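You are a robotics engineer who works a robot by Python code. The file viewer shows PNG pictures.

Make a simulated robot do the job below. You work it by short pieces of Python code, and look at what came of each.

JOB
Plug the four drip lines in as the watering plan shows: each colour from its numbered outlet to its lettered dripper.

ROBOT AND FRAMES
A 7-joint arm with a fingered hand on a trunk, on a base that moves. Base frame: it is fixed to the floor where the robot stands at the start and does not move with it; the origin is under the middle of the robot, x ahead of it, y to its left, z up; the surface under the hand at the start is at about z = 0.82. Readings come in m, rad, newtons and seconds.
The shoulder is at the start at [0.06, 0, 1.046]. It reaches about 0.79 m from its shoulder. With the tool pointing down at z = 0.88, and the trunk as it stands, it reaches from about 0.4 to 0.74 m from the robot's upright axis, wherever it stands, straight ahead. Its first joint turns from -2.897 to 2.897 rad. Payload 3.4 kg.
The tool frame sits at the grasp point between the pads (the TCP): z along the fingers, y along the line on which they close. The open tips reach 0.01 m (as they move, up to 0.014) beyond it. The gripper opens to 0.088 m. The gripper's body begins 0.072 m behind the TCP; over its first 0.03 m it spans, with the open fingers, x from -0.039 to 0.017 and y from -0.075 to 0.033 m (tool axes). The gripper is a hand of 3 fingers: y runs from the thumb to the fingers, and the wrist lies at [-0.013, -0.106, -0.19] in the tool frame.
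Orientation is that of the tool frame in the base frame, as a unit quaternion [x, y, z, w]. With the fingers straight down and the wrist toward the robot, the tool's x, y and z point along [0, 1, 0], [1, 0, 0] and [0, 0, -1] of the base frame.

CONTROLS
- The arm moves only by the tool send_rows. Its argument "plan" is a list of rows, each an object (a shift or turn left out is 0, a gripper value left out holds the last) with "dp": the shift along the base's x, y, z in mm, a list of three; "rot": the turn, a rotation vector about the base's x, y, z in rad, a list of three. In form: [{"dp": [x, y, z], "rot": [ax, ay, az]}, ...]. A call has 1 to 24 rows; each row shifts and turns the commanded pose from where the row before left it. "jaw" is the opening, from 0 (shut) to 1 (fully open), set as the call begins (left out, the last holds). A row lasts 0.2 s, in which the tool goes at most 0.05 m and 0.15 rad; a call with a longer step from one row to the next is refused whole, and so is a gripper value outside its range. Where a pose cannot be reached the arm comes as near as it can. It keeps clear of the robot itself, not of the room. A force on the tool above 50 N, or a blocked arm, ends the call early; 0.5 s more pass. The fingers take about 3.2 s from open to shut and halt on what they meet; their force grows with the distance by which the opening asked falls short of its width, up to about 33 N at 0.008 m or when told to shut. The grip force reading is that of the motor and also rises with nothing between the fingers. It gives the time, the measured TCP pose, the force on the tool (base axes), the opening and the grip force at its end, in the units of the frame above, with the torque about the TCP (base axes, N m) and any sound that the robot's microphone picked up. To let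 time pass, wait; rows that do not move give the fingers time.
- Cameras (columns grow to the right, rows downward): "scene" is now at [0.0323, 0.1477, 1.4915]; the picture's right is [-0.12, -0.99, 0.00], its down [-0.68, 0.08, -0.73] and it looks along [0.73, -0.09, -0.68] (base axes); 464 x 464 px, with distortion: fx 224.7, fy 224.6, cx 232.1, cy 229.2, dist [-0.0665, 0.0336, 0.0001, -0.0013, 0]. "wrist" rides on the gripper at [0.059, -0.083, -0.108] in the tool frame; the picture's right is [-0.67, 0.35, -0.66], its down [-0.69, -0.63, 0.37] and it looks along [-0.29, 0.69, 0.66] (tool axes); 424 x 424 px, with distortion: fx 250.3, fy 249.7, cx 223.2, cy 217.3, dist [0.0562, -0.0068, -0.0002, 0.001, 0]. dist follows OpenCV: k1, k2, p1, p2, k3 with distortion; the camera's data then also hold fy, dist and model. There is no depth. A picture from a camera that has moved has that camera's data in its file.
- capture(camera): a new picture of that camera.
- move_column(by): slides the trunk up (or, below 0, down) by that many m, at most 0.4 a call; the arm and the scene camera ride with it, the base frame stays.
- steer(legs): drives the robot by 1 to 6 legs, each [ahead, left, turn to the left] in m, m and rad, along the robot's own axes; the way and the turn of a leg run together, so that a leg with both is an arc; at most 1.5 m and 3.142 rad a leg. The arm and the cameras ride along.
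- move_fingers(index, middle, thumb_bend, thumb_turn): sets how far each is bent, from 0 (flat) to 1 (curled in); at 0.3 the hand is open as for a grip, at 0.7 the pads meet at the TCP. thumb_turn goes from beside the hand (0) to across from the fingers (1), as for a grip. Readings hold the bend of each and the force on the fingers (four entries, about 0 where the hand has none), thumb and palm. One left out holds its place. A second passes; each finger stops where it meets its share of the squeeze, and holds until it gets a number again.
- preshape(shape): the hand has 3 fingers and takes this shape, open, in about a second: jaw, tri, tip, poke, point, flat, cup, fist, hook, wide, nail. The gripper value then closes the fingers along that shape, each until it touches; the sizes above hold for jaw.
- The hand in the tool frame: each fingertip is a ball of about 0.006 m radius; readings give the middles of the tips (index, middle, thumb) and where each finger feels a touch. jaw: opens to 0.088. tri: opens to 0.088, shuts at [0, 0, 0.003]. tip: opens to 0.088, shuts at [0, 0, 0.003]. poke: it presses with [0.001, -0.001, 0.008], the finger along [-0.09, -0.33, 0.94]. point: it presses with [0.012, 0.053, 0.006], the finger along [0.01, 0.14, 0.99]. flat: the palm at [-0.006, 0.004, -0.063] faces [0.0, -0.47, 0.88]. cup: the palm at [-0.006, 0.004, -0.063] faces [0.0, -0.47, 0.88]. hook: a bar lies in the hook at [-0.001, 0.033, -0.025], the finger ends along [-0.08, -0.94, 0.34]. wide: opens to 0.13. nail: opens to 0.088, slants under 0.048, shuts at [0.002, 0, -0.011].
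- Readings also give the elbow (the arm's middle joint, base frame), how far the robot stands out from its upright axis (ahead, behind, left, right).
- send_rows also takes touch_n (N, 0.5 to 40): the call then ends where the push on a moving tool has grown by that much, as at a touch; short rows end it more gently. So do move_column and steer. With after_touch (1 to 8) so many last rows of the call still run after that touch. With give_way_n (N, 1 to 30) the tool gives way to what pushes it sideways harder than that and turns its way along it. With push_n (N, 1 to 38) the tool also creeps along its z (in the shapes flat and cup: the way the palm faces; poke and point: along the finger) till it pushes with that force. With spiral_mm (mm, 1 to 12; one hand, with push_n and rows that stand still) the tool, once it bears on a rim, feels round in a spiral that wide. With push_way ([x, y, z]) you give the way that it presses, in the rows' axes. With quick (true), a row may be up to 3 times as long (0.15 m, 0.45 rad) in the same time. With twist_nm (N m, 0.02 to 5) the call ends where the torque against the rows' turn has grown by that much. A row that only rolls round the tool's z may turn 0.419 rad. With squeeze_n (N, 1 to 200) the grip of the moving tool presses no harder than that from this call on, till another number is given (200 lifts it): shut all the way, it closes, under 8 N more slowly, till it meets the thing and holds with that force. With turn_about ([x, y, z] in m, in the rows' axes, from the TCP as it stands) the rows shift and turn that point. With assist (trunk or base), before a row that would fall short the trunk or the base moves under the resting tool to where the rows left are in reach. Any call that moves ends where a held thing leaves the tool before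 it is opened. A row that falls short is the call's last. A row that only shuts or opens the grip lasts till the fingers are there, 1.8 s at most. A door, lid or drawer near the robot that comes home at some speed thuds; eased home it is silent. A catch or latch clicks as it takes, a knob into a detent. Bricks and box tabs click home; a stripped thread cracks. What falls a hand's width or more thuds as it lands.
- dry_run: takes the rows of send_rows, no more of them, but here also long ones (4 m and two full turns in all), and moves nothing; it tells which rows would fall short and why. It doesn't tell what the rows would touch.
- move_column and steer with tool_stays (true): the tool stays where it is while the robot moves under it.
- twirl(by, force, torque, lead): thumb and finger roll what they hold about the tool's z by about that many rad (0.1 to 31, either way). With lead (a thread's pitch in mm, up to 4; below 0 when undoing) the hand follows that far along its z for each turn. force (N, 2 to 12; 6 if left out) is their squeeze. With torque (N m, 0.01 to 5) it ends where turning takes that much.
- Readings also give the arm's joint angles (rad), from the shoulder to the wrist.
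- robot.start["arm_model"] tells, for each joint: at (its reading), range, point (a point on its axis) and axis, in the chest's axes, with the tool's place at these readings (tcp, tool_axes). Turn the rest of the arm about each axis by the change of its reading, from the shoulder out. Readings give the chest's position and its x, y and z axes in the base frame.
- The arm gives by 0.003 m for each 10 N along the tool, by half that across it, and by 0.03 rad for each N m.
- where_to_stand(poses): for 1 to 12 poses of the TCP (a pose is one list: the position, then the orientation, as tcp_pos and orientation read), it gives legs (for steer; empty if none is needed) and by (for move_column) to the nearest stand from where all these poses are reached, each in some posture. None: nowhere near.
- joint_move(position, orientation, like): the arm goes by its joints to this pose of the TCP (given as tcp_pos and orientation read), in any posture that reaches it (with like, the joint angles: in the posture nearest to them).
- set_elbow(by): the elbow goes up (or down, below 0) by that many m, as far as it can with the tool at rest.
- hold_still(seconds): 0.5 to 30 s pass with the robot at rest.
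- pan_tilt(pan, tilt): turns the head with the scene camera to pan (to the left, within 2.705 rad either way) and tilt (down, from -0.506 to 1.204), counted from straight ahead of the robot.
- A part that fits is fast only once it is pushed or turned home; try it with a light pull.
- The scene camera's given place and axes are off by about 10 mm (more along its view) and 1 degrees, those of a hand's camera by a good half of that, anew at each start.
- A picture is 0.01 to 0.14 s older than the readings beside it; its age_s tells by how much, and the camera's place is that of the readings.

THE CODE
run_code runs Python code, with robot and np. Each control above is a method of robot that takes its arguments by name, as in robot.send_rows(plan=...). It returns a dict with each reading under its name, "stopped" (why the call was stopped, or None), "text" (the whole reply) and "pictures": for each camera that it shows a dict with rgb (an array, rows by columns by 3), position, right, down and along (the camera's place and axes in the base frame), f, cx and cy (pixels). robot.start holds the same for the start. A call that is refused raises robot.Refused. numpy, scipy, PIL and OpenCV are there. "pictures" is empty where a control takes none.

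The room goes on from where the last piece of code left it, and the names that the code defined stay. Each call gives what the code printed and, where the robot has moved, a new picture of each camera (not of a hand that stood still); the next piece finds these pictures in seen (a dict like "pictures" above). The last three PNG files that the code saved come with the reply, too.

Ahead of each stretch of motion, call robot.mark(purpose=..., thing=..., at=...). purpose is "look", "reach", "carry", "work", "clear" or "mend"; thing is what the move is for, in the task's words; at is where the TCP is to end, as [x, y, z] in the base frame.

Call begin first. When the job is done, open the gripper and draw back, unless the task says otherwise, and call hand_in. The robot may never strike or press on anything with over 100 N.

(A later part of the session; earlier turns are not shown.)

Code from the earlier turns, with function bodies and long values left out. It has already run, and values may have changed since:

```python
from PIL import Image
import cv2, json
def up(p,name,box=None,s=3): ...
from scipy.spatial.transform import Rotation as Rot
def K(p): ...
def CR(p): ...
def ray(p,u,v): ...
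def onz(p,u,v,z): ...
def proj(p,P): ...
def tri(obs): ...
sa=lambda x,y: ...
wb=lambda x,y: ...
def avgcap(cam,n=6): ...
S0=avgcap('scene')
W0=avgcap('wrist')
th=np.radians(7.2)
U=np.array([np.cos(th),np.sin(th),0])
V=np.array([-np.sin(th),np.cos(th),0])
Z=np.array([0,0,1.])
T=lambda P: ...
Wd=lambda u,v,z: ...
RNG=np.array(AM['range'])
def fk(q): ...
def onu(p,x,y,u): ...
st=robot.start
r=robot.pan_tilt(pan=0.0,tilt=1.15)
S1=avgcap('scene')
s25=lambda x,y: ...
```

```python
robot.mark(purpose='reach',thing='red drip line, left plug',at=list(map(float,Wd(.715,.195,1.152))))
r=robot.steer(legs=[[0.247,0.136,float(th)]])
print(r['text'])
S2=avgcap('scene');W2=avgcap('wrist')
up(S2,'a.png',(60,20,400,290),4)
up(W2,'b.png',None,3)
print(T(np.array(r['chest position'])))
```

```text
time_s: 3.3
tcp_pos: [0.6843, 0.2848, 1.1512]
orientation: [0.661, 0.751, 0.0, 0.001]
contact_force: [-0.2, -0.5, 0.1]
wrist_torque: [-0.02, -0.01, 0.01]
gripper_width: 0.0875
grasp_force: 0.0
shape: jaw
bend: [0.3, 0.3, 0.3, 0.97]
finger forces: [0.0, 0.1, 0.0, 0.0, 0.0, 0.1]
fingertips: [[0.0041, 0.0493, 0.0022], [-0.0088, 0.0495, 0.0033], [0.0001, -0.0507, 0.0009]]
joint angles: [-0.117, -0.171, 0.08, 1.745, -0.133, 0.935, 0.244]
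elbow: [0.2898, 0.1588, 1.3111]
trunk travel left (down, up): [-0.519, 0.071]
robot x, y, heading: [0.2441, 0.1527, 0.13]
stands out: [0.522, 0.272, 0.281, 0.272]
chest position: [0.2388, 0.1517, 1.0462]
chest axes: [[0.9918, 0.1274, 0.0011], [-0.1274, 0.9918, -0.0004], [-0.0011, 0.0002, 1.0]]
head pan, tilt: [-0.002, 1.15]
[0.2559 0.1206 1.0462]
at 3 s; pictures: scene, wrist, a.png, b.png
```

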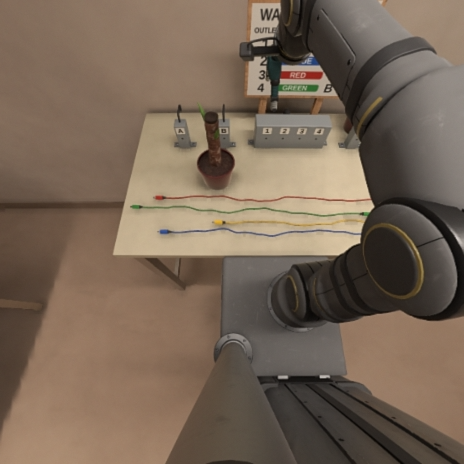

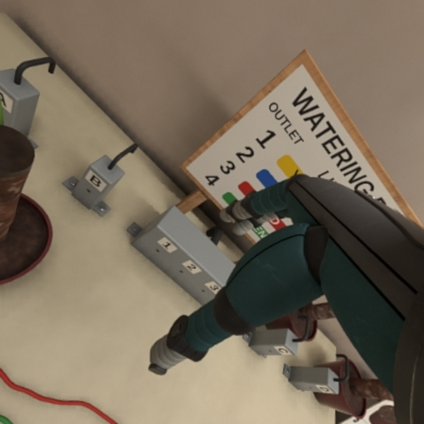

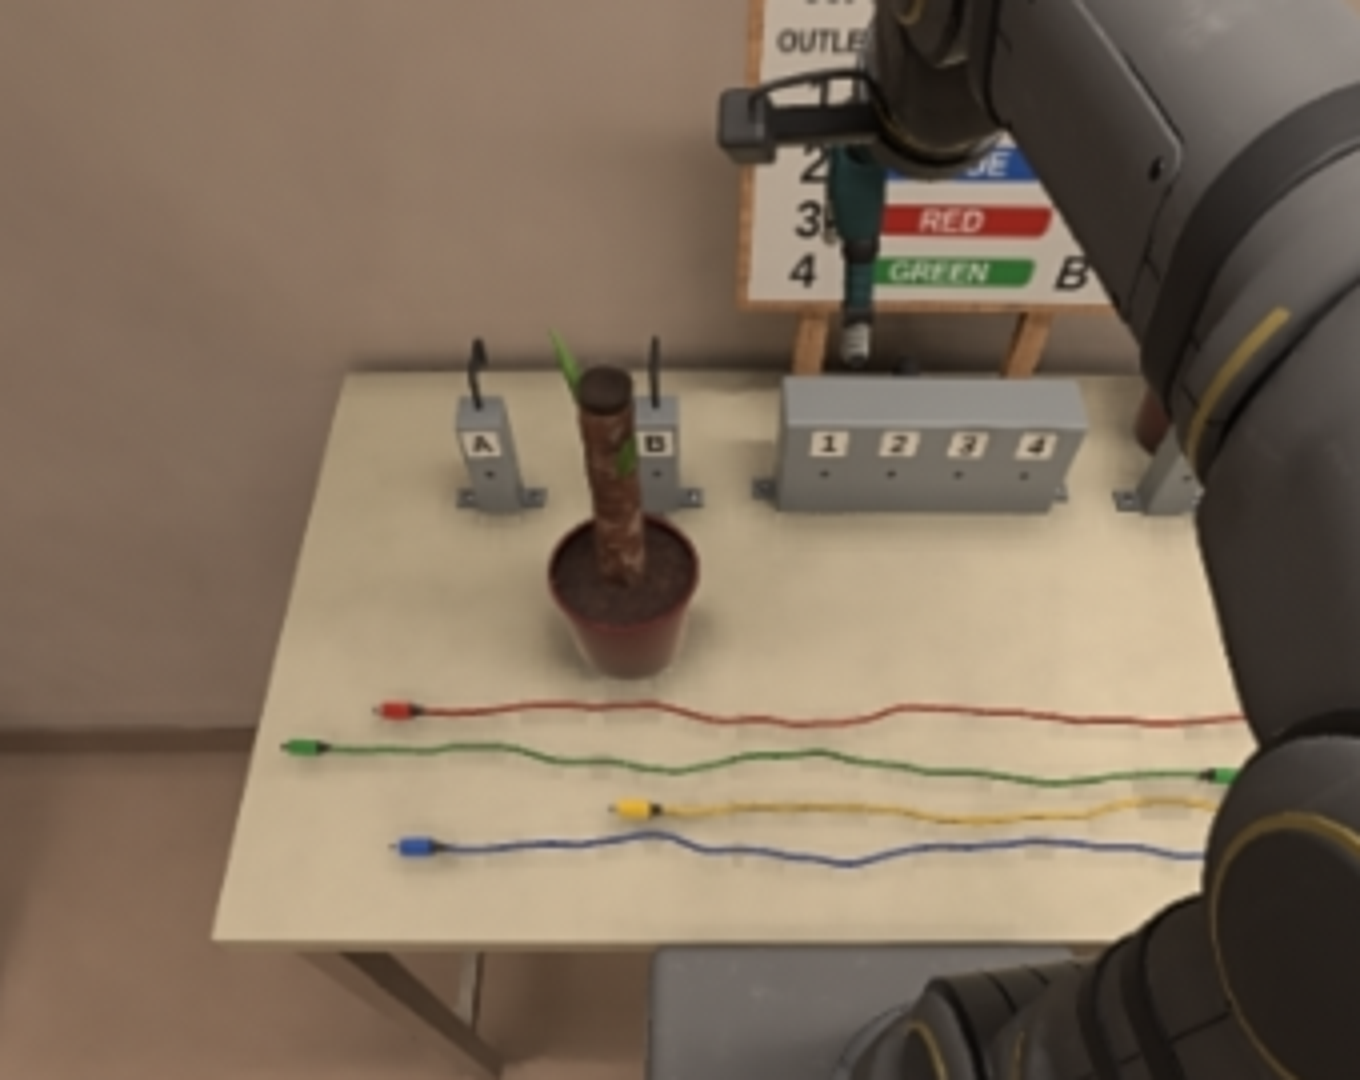

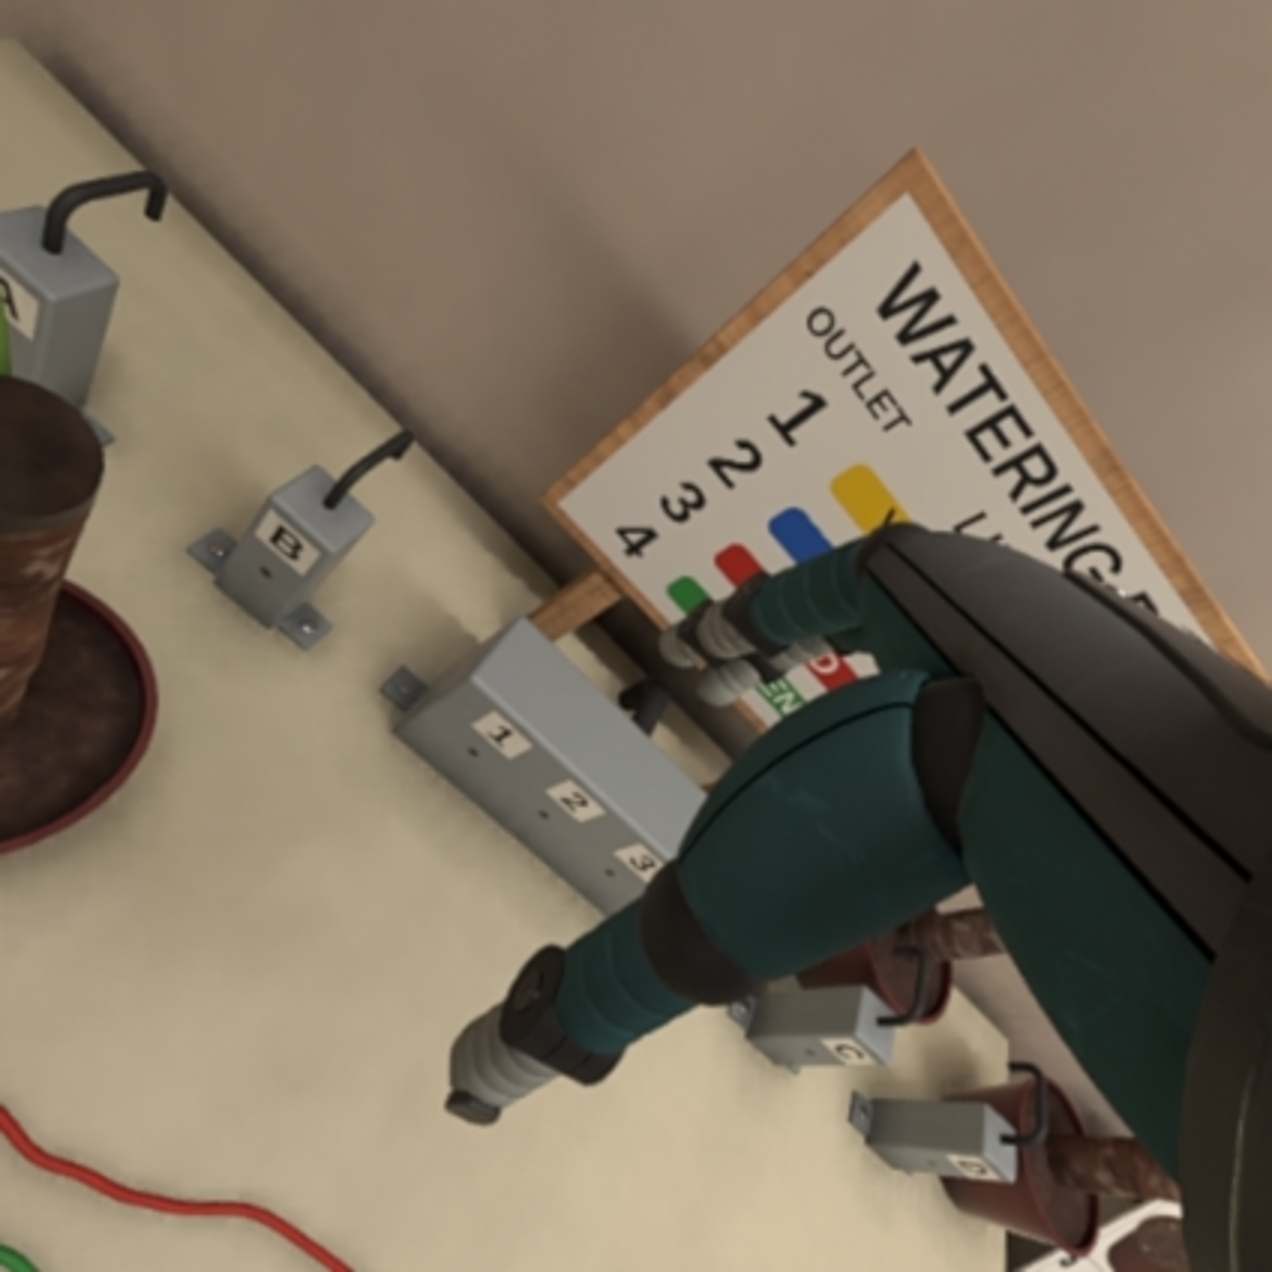

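```python
from scipy.optimize import least_squares
from scipy import ndimage as ndi
def dark(p,u,v,r=3):
    g=p.get('rgbf',p['rgb']).astype(float).mean(2)
    for it in range(3):
        x,y=int(round(u)),int(round(v));w=g[y-r-1:y+r+2,x-r-1:x+r+2]
        yy,xx=np.mgrid[y-r-1:y+r+2,x-r-1:x+r+2]
        m=(xx-u)**2+(yy-v)**2<=r*r+1
        d=np.median(w)-w; d=np.clip(d-0.3*d[m].max(),0,None)*m
        u,v=(d*xx).sum()/d.sum(),(d*yy).sum()/d.sum()
    return (u,v)
VIEWS={'S0':S0,'S1':S1,'S2':S2,'W0':W0,'W2':W2}
OBS=[]
def add(view,name,uv,sig=0.6,blob=0):
    if blob: 
        uv2=dark(VIEWS[view],*uv,r=blob)
        if np.hypot(uv2[0]-uv[0],uv2[1]-uv[1])>1.5: print('moved',view,name,uv,uv2)
        uv=uv2;sig=min(sig,.25)
    OBS[:]=[o for o in OBS if not(o[0]==view and o[1]==name)]
    OBS.append((view,name,np.array(uv,float),sig))
def cr(x0,y0,s): return lambda x,y:(x0+(x+.5)/s-.5,y0+(y+.5)/s-.5)
for n,a in dict(A=(343,472),B=(485,451),h1=(620,430),h2=(672,423),h3=(725,415),h4=(776,407),C=(898,390)).items(): add('S0',n,sa(*a),blob=2)
for n,a in dict(A=(326,259),B=(421,251),h1=(514,242),h2=(551,239),h3=(587,236),h4=(623,233),C=(714,226),D=(801,220)).items(): add('S1',n,s25(*a),blob=2)
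s2=cr(60,20,4)
for n,a in dict(A=(490,474),B=(658,474),h1=(825,474),h2=(892,475),h3=(958,475),h4=(1024,476)).items(): add('S2',n,s2(*a),blob=2)
for n,a in dict(B=(201,129),h1=(405,319),h2=(473,382),h3=(535,439),h4=(592,491)).items(): add('W0',n,wb(*a),blob=3)
for n,a in dict(B=(266,572),h1=(473,751),h2=(544,815),h3=(609,873),C=(810,1052),D=(932,1162)).items(): add('W2',n,wb(*a),blob=3 if n not in 'CD' else 2)
for n,a in dict(manbl=(591,464),manbr=(806,434),FL=(49,906),BL=(228,428),cane=(393,367),leaf=(349,338),boardBL=(533,326),boardTL=(479,95),redL=(256,669),greenL=(162,714),yelL=(473,707),blueL=(268,777),redR=(1017,535),greenR=(973,584),blueR=(1098,612),mantl=(580,394)).items(): add('S0',n,sa(*a))
for n,a in dict(FL=(187,516),BL=(246,222),cane=(356,171),redL=(284,389),greenL=(232,413),yelL=(419,423),blueL=(298,455),redR=(781,342),greenR=(745,373),blueR=(825,400)).items(): add('S1',n,s25(*a))
for n,a in dict(manbl=(777,511),manbr=(1051,512),FL=(213,938),BL=(346,374),cane=(605,387),leaf=(552,331),boardBL=(738,309),redL=(396,710),greenL=(301,747),yelL=(633,809),blueL=(415,847),mantl=(782,421)).items(): add('S2',n,s2(*a))
for n,a in dict(manbl=(339,318),manbr=(593,545),boardBL=(437,85),greenR=(570,898),blueR=(655,1066),mantl=(392,218),mantlb=(430,190)).items(): add('W0',n,wb(*a))
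for n,a in dict(manbl=(395,732),boardBL=(541,499),boardTL=(917,147),mantl=(470,676),mantlb=(524,617)).items(): add('W2',n,wb(*a))
add('W2','cane',wb(15,448),2)
CAL={'S':np.zeros(6),'W':np.zeros(6)}
def fix(p,c,e=None):
    q=dict(p);R=CR(p);u_,s_,vt=np.linalg.svd(R);R=u_@vt
    pos=p['position']+R@c[:3];R=R@cv2.Rodrigues(np.array(c[3:6]))[0]
    if e is not None: pos=pos+e[:3];R=cv2.Rodrigues(np.array(e[3:]))[0]@R
    q['position']=pos;q['right'],q['down'],q['along']=R.T;return q
PTS={};VE={}
HOLES=['A','B','h1','h2','h3','h4','C','D']
EXTRA=[]
def BA(show=True):
    names=sorted({o[1] for o in OBS if sum(1 for k in OBS if k[1]==o[1])>1});vs=sorted({o[0] for o in OBS})
    for n in names:
        if n not in PTS: PTS[n]=tri([(VIEWS[o[0]],*o[2]) for o in OBS if o[1]==n])[0]
    byv={v:[o for o in OBS if o[0]==v and o[1] in names] for v in vs}
    x0=np.r_[CAL['S'],CAL['W'],np.ravel([VE.get(v,np.zeros(6)) for v in vs]),np.ravel([PTS[n] for n in names])]
    def un(x): return {'S':x[:6],'W':x[6:12]},dict(zip(vs,x[12:12+6*len(vs)].reshape(-1,6))),dict(zip(names,x[12+6*len(vs):].reshape(-1,3)))
    def res(x):
        c,e,P=un(x);out=[c['S']/[.01,.01,.015,.017,.017,.017],c['W']/[.005,.005,.008,.01,.01,.01]]
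        for v in vs:
            out.append(e[v]/VIEWS[v].get('sig',np.array([.0007]*3+[.002]*3)))
            if byv[v]:
                pr=proj(fix(VIEWS[v],c[v[0]],e[v]),[P[o[1]] for o in byv[v]])
                out.append(((pr-[o[2] for o in byv[v]])/np.array([[o[3]] for o in byv[v]])).ravel())
        hz=np.array([P[h][2] for h in HOLES]);out.append((hz-hz[2:6].mean())/.0005)
        out.append([(P[n][2]-P['manbl'][2])/.001 for n in ['manbr','FL','BL']]+[(P[n][2]-.007-P['manbl'][2])/.002 for n in ['redL','greenL','yelL','blueL','redR','greenR','blueR']])
        out.append([(P['manbl'][2]-.82)/.005])
        for f in EXTRA: out.append(f(c,e,P))
        return np.concatenate(out)
    s=least_squares(res,x0,x_scale=.01,loss='soft_l1',f_scale=2)
    c,e,P=un(s.x);CAL.update(c);VE.update(e);PTS.update(P)
    sd=np.sqrt(np.diag(np.linalg.pinv(s.jac.T@s.jac)));cs,es,Ps=un(sd)
    print('cost',s.cost,len(s.fun)-len(s.x));print(c,cs)
    for n in (names if show is True else show): print(n,T(P[n]),Ps[n])
BA()
```

```text
cost 14.361983556568417 110
{'S': array([ 0.0026,  0.0069, -0.005 , -0.0107, -0.0092, -0.0031]), 'W': array([ 0.0019, -0.0011, -0.0052,  0.0023, -0.0017, -0.0054])} {'S': array([0.0049, 0.0037, 0.004 , 0.0049, 0.0038, 0.0038]), 'W': array([0.0042, 0.0042, 0.0044, 0.0047, 0.0052, 0.0038])}
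A [0.8667 0.4639 0.8653] [0.0059 0.0052 0.0042]
B [0.8668 0.3145 0.8652] [0.0059 0.0051 0.0042]
BL [1.057  0.6424 0.8188] [0.0084 0.0065 0.004 ]
C [ 0.8672 -0.1634  0.8653] [0.0069 0.0059 0.0042]
D [ 0.8671 -0.3121  0.8652] [0.0074 0.0065 0.0042]
FL [0.4469 0.6428 0.8187] [0.0047 0.0054 0.004 ]
blueL [0.5205 0.495  0.8257] [0.0049 0.0051 0.0043]
blueR [ 0.5226 -0.2591  0.8257] [0.0059 0.0061 0.0043]
boardBL [0.9791 0.2427 0.9454] [0.0071 0.0053 0.0049]
boardTL [0.9756 0.2432 1.2044] [0.0172 0.0054 0.0051]
cane [0.7289 0.3351 1.0692] [0.0054 0.0049 0.0043]
greenL [0.6093 0.6008 0.8257] [0.0053 0.0055 0.0044]
greenR [ 0.5864 -0.1541  0.8255] [0.0059 0.0057 0.0043]
h1 [0.8671 0.1648 0.8653] [0.0061 0.0052 0.0042]
h2 [0.867  0.1051 0.8653] [0.0062 0.0052 0.0042]
h3 [0.8673 0.0452 0.8653] [0.0063 0.0053 0.0042]
h4 [ 0.8674 -0.0146  0.8653] [0.0065 0.0055 0.0042]
leaf [0.7543 0.3673 1.089 ] [0.0114 0.0063 0.0084]
manbl [0.8697 0.2017 0.8188] [0.0065 0.0052 0.0039]
manbr [ 0.8697 -0.0526  0.8189] [0.0075 0.0057 0.004 ]
mantl [0.8707 0.2028 0.9171] [0.0062 0.0051 0.0046]
mantlb [0.9235 0.2021 0.92  ] [0.0067 0.0053 0.0049]
redL [0.6439 0.5274 0.8257] [0.0055 0.0053 0.0044]
redR [ 0.6404 -0.2252  0.8258] [0.007  0.0062 0.0044]
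yelL [0.5534 0.3269 0.8256] [0.0051 0.0049 0.0043]
at 3 s; pictures: none, as the robot has not moved
```

```python
from scipy.interpolate import PchipInterpolator
from scipy.spatial.transform import RotationSpline
TW=np.array([U,V,Z]).T
def ori(psi,tilt=10,roll=0,pitch=0):
    # psi: plug direction in the table frame (deg); roll>0 leans the hand to the right; pitch>0 lifts the pin
    R0=np.array([[1,0,0],[0,-1,0],[0,0,-1.]])
    return TW@Rot.from_euler('ZYXY',[psi,-pitch,roll,-tilt][:3]+[0],degrees=True).as_matrix() if False else TW@Rot.from_euler('ZYX',[psi,-pitch,roll],degrees=True).as_matrix()@Rot.from_euler('Y',-tilt,degrees=True).as_matrix()@R0
LAST=r
def cur(): return np.array(LAST['tcp_pos']),Rot.from_quat(LAST['orientation']).as_matrix()
def poses(wps,step=.035,rstep=.13,ease=True):
    p0,R0=cur();P=[p0]+[Wd(*w[0]) for w in wps];Rs=[R0]+[w[1] for w in wps]
    rv=[Rot.from_matrix(R@R0.T).as_rotvec() for R in Rs]
    seg=[max(np.linalg.norm(P[i+1]-P[i])/step,Rot.from_matrix(Rs[i+1]@Rs[i].T).magnitude()/rstep,1e-3) for i in range(len(wps))]
    s=np.r_[0,np.cumsum(seg)];f=PchipInterpolator(s,np.array([T(p) for p in P]))
    from scipy.spatial.transform import Slerp
    g=Slerp(s,Rot.from_matrix(Rs))
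    ss=np.linspace(0,s[-1],400);pp=f(ss);rr=g(ss)
    c=np.r_[0,np.cumsum(np.maximum(np.linalg.norm(np.diff(pp,axis=0),axis=1)/step,(rr[1:]*rr[:-1].inv()).magnitude()/rstep)+1e-9)]
    n=int(np.ceil(c[-1]));w=np.ones(n)
    if ease and n>=2: w=np.r_[.5,np.ones(n-1),.5]
    t=np.clip(np.interp(np.cumsum(w)/w.sum()*c[-1],c,ss),0,s[-1])
    return [(Wd(*f(x)),g(x).as_matrix()) for x in t]
def rows(ps):
    p,R=cur();out=[]
    for p1,R1 in ps:
        out.append({'dp':[float(x) for x in (p1-p)*1000],'rot':[float(x) for x in Rot.from_matrix(R1@R.T).as_rotvec()]});p,R=p1,R1
    return out
def ik(p,R,q,ch=None):
    c,A=ch or (np.array(LAST['chest position']),np.array(LAST['chest axes']).T)
    p=A.T@(p-c);R=A.T@R;q=np.array(q,float)
    for i in range(60):
        t,Rt,pts,axs=fk(q);e=np.r_[p-t,.2*Rot.from_matrix(R@Rt.T).as_rotvec()]
        if np.linalg.norm(e)<1e-4:break
        J=np.vstack([np.cross(axs,t-pts).T,.2*axs.T]);dq=J.T@np.linalg.solve(J@J.T+1e-4*np.eye(6),e)
        q=np.clip(q+dq*min(1,.3/np.abs(dq).max()),RNG[:,0],RNG[:,1])
    return q,np.linalg.norm(e),pts@A.T+c
POTS=[(.725,.337,1.09),(.675,-.35,1.10),(.975,-.18,1.07),(.96,-.40,1.09)]
def dbox(p,lo,hi): return np.linalg.norm(np.maximum(0,np.maximum(np.array(lo)-p,p-np.array(hi))))
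def dcyl(p,u,v,r,z): return np.hypot(max(0,np.hypot(p[0]-u,p[1]-v)-r),max(0,p[2]-z))
def env(p):
    d={};uf=T(PTS['h2'])[0]
    for i,(u,v,z) in enumerate(POTS): d['cane%d'%i]=dcyl(p,u,v,.022,z);d['pot%d'%i]=dcyl(p,u,v,.06,.915)
    d['leaf']=np.linalg.norm(p-T(PTS['leaf']))-.005
    d['board']=dbox(p,[uf+.105,-.09,.82],[1.1,.245,1.21]);d['man']=dbox(p,[uf,-.055,.8],[uf+.055,.203,.92])
    for h in 'ABCD':
        v=T(PTS[h])[1];d[h]=min(dbox(p,[uf,v-.019,.8],[uf+.04,v+.019,.92]),dbox(p,[uf+.012,v-.025,.8],[uf+.07,v+.01,.965]))
    k=min(d,key=d.get);return d[k],k
def check(ps,ch=None,q=None,every=2):
    q=LAST['joint angles'] if q is None else q
    for i,(p,R) in enumerate(ps):
        q,e,pts=ik(p,R,q,ch)
        sph=[('cam',p+R@[.059,-.083,-.108],.02),('cam',p+R@[.063,-.093,-.118],.02),('brk',p+R@[.03,-.085,-.13],.02),('palm',p+R@[-.008,-.025,-.085],.035),('fl',pts[6],.045),('wr',pts[5],.05),('fing',p+R@[0,.02,-.035],.018),('thumb',p+R@[0,-.025,-.035],.012)]
        sph+=[('fore',pts[5]+(pts[4]-pts[5])*k,.04) for k in np.linspace(.15,1.3,9)]
        m=min((env(T(c))[0]-rad,n,env(T(c))[1]) for n,c,rad in sph)
        if i%every==0 or i==len(ps)-1 or e>1e-3 or m[0]<.02: print(i,T(p).round(3),q.round(2),'err %.3f'%e,'clr %.3f'%m[0],m[1:])
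    return q
def show(r):
    global LAST
    LAST=r;R=TW.T@Rot.from_quat(r['orientation']).as_matrix()
    print('t',r['time_s'],'stop',r['stopped'],'| T',T(np.array(r['tcp_pos'])),'x',R[:,0],'z',R[:,2],'F',T(np.array(r['contact_force'])).round(1),'w',r['gripper_width'],'g',r['grasp_force'],r['finger forces'])
    print('  q',r['joint angles'],'chest',T(np.array(r['chest position'])),'elbow',T(np.array(r['elbow'])),'tips',r['fingertips'])
    known=set(robot.start.keys())
    for l in r['text'].split('\n'):
        if l.split(':')[0] not in known: print('  >',l)
    return r
def go(ps,**kw):
    rw=rows(ps)
    while rw:
        r=robot.send_rows(plan=rw[:24],**kw);rw=rw[24:]
        if r['stopped']:break
    return show(r)
def mark(pu,thing,at): robot.mark(purpose=pu,thing=thing,at=[float(x) for x in Wd(*at)])
ps=poses([((.64,.34,1.125),ori(90,3)),((.635,.49,.99),ori(90,8)),((.644,.522,.885),ori(90,10))])
check(ps);print(robot.dry_run(plan=rows(ps))['text'])
p,R=cur();print(proj(fix(W2,CAL['W']),[p+R@np.array(t) for t in LAST['fingertips']]),proj(W2,[p+R@np.array(t) for t in LAST['fingertips']]))
up(W2,'a.png',(130,190,290,390),6)
```

```text
0 [0.705 0.211 1.151] [-0.13 -0.2   0.11  1.78 -0.15  0.94  0.3 ] err 0.000 clr 0.124 ('fing', 'cane0')
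2 [0.667 0.268 1.144] [-0.18 -0.27  0.25  1.86 -0.21  0.96  0.52] err 0.000 clr 0.088 ('fing', 'cane0')
4 [0.641 0.33  1.128] [-0.21 -0.25  0.42  1.87 -0.29  0.96  0.76] err 0.000 clr 0.067 ('fing', 'cane0')
6 [0.637 0.391 1.098] [-0.22 -0.1   0.59  1.83 -0.45  0.93  1.04] err 0.000 clr 0.058 ('fing', 'cane0')
8 [0.636 0.443 1.053] [-0.28  0.1   0.69  1.8  -0.69  0.9   1.34] err 0.000 clr 0.084 ('fing', 'cane0')
10 [0.635 0.485 0.999] [-0.4   0.3   0.68  1.78 -0.93  0.87  1.61] err 0.000 clr 0.116 ('palm', 'cane0')
12 [0.638 0.511 0.935] [-0.51  0.48  0.61  1.77 -1.15  0.81  1.84] err 0.000 clr 0.115 ('fing', 'pot0')
14 [0.644 0.522 0.885] [-0.58  0.61  0.53  1.75 -1.3   0.75  1.99] err 0.000 clr 0.109 ('palm', 'pot0')
every row is in reach
fingertips at the last pose, as now bent (base frame): [[0.623, 0.61, 0.885], [0.625, 0.596, 0.881], [0.525, 0.592, 0.885]]
[[232.8857 211.4748]
 [243.2041 223.7372]
 [168.8008 350.8708]] [[235.3871 209.1573]
 [245.9891 221.7492]
 [171.0254 354.3403]]
at 3 s; pictures: scene, wrist, a.png
```

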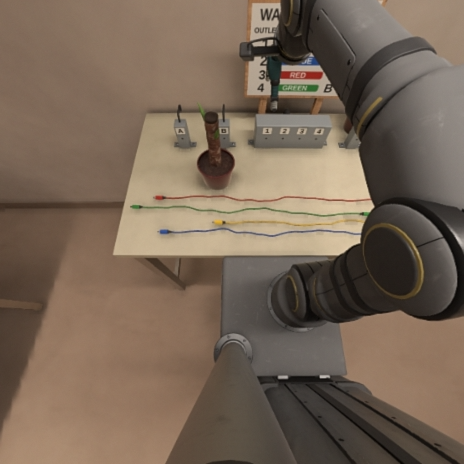

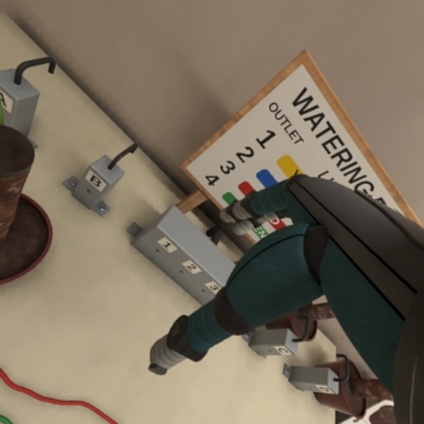

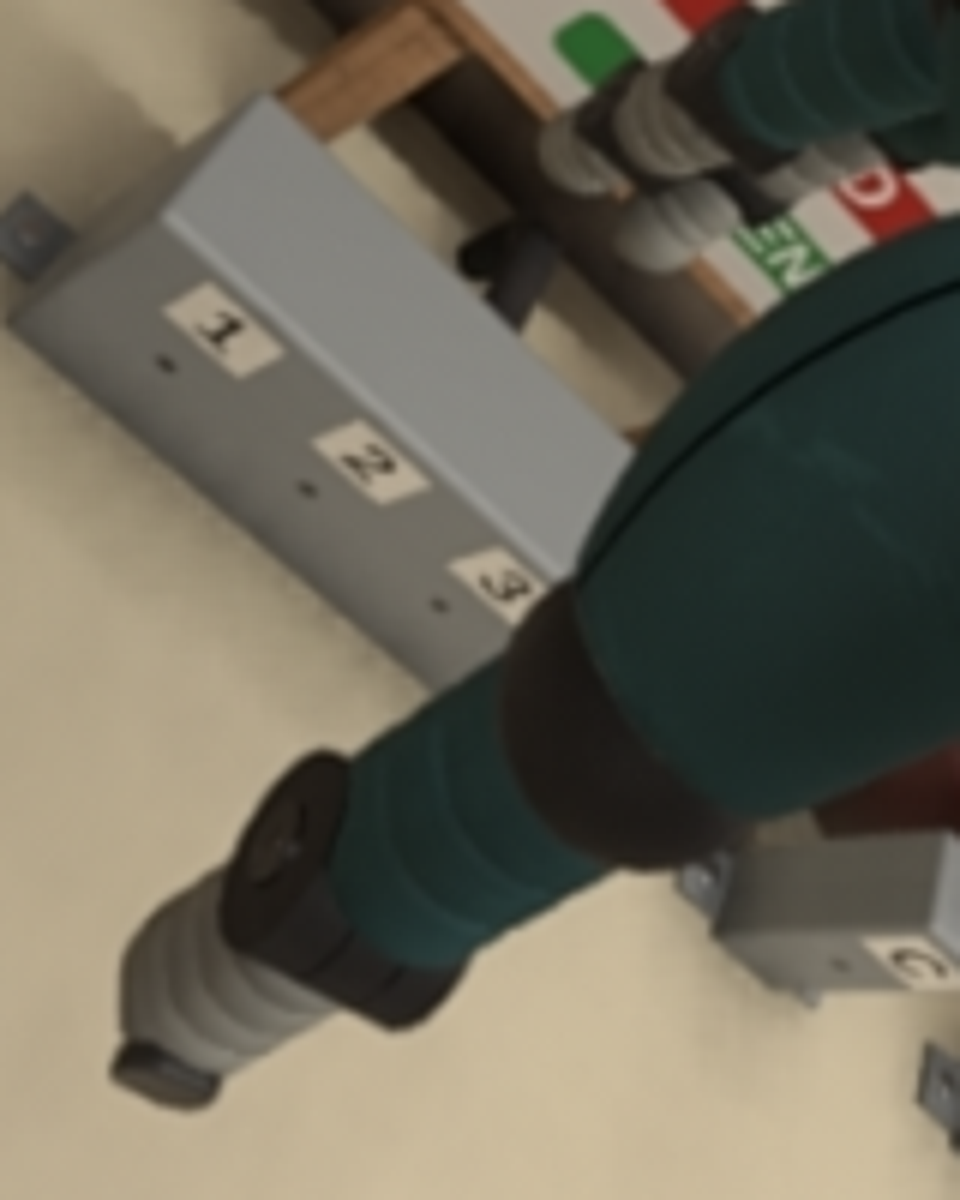

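```python
NV=[2]
def snap(scene=True,n=6):
    NV[0]+=1;k=NV[0];w=avgcap('wrist',n);w['r']=LAST;VIEWS['W%d'%k]=w
    if scene: s=avgcap('scene',n);s['r']=LAST;VIEWS['S%d'%k]=s
    print('view',k);return k
W2['r']=LAST
def FV(v): return fix(VIEWS[v],CAL[v[0]],VE.get(v))
mark('reach','red drip line, left plug',(.644,.522,.875))
go(ps[:11],jaw=0.45);k=snap();up(VIEWS['W%d'%k],'a.png')
go(poses([((.644,.522,.875),ori(90,10))]));k=snap();up(VIEWS['W%d'%k],'b.png');up(VIEWS['S%d'%k],'c.png',(100,40,464,290),3.5)
```

```text
t 6.2 stop None | T [0.6339 0.4873 0.9976] x [0.0011 0.9913 0.1318] z [-0.0044  0.1318 -0.9913] F [-0.6  0.1  0.2] w 0.0389 g 0.1 [0.0, 0.0, 0.0, 0.0, 0.1, 0.0]
  q [-0.428, 0.302, 0.653, 1.773, -0.918, 0.867, 1.593] chest [0.2561 0.121  1.0459] elbow [0.4016 0.1817 1.2844] tips [[0.0042, 0.0268, 0.0024], [-0.0097, 0.0258, 0.0029], [0.0005, -0.026, 0.0034]]
  > joints allow a turn about the tool's z of: [1.571, -3.142]
view 3
t 8.6 stop None | T [0.6454 0.5203 0.8765] x [0.003  0.9846 0.1747] z [ 0.0056  0.1747 -0.9846] F [0.4 0.2 0.3] w 0.0389 g 0.1 [0.0, 0.0, 0.0, 0.0, 0.0, 0.0]
  q [-0.621, 0.611, 0.469, 1.761, -1.3, 0.714, 2.014] chest [0.2562 0.121  1.0459] elbow [0.4478 0.2323 1.2409] tips [[0.0042, 0.0268, 0.0024], [-0.0097, 0.0258, 0.0029], [0.0005, -0.026, 0.0034]]
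  > joints allow a turn about the tool's z of: [1.571, -2.967]
view 4
at 9 s; pictures: scene, wrist, a.png, b.png, c.png
```

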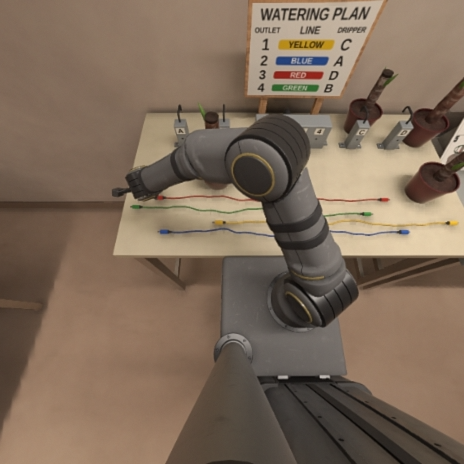

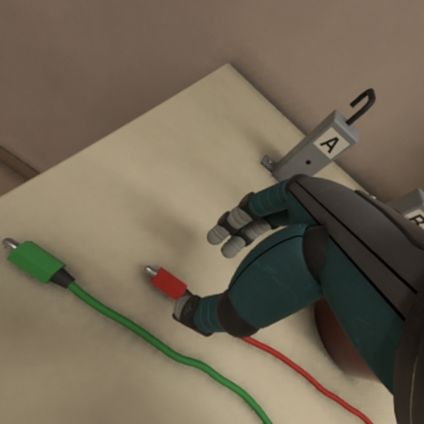

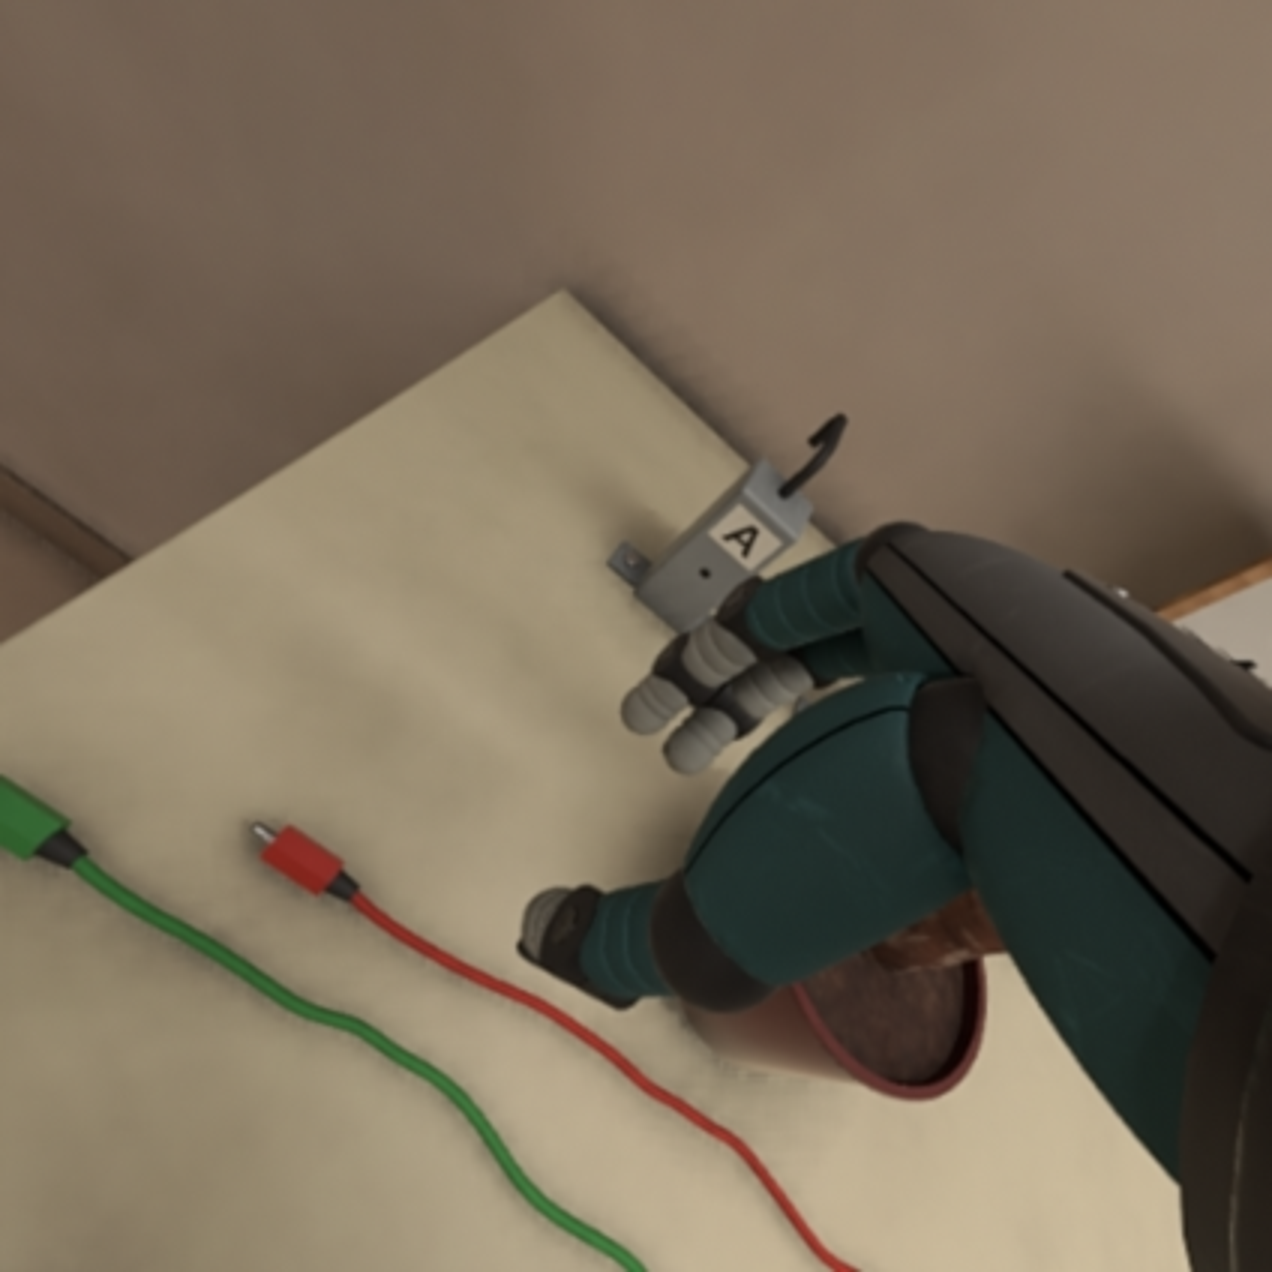

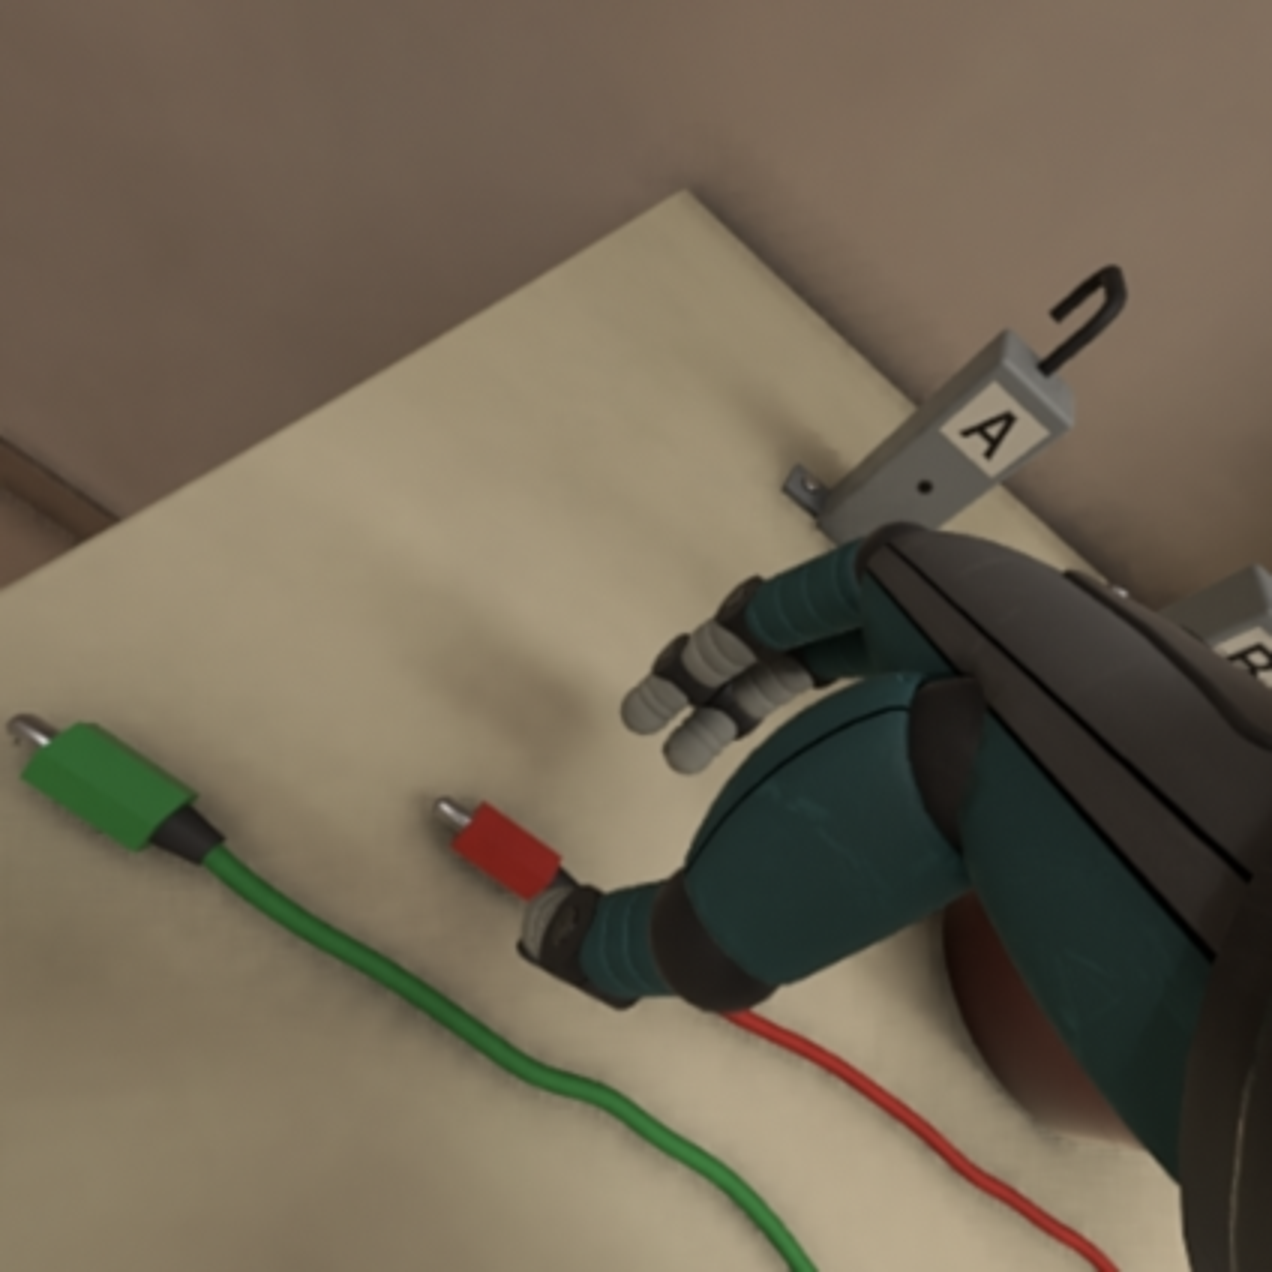

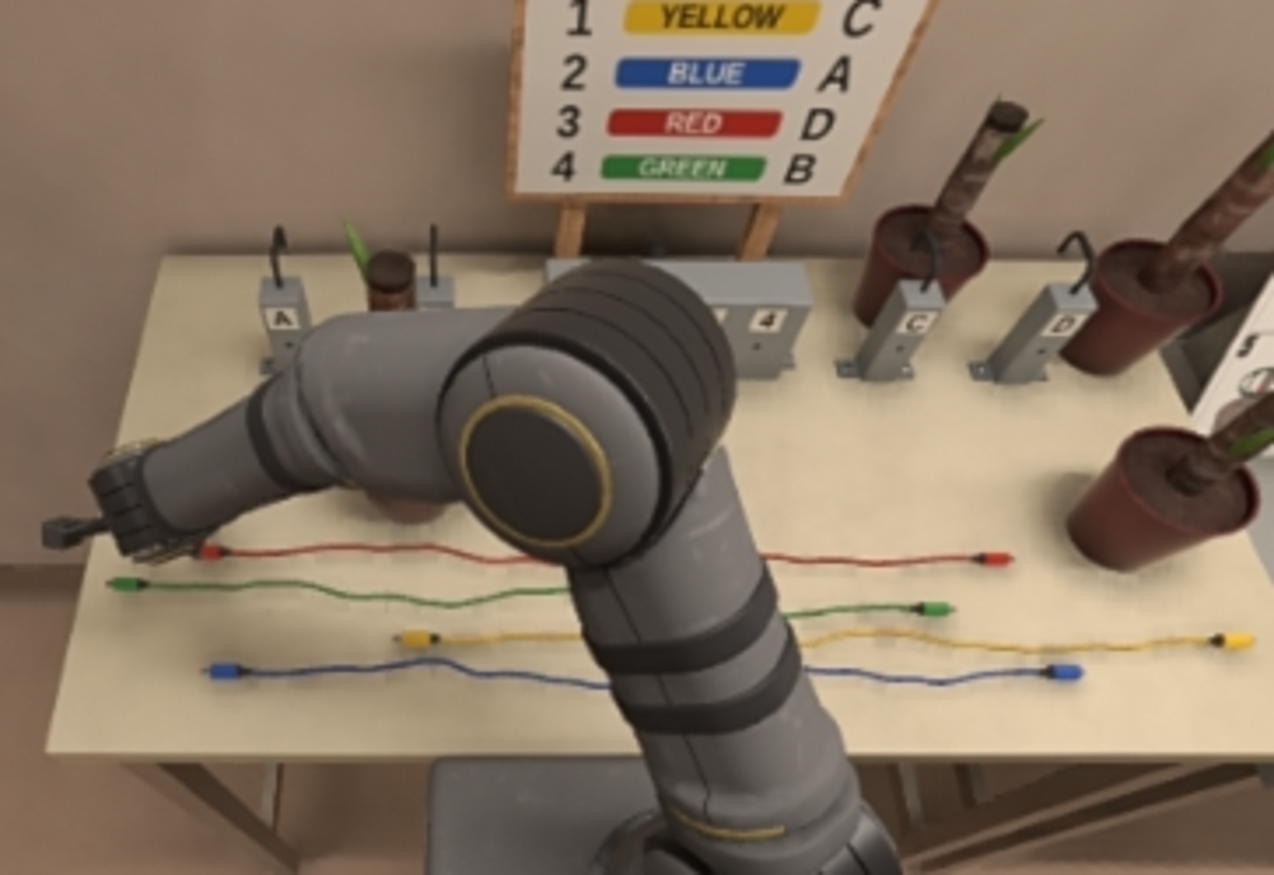

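```python
def zoom(v,box,s,name,gain=1.5,pts=None,lines=None):
    p=VIEWS[v];im=p['rgbf'][box[1]:box[3],box[0]:box[2]].astype(np.float32)
    im=np.clip(cv2.resize(im,None,fx=s,fy=s,interpolation=cv2.INTER_CUBIC)*gain,0,255).astype(np.uint8).copy()
    f=lambda q:(int(round((q[0]-box[0]+.5)*s-.5)),int(round((q[1]-box[1]+.5)*s-.5)))
    for q in (pts if pts is not None else []): cv2.drawMarker(im,f(q),(0,255,255),cv2.MARKER_CROSS,12,1)
    for l in (lines or []):
        for a,b in zip(l[:-1],l[1:]): cv2.line(im,f(a),f(b),(0,255,255),1)
    if name: Image.fromarray(im).save(name)
    return im
zoom('W4',(0,225,90,300),12,'a.png',2);zoom('W4',(135,215,255,335),10,'b.png',1.7);zoom('W3',(70,260,130,310),16,'c.png',1.7)
```

```text
at 9 s; pictures: a.png, b.png, c.png
```

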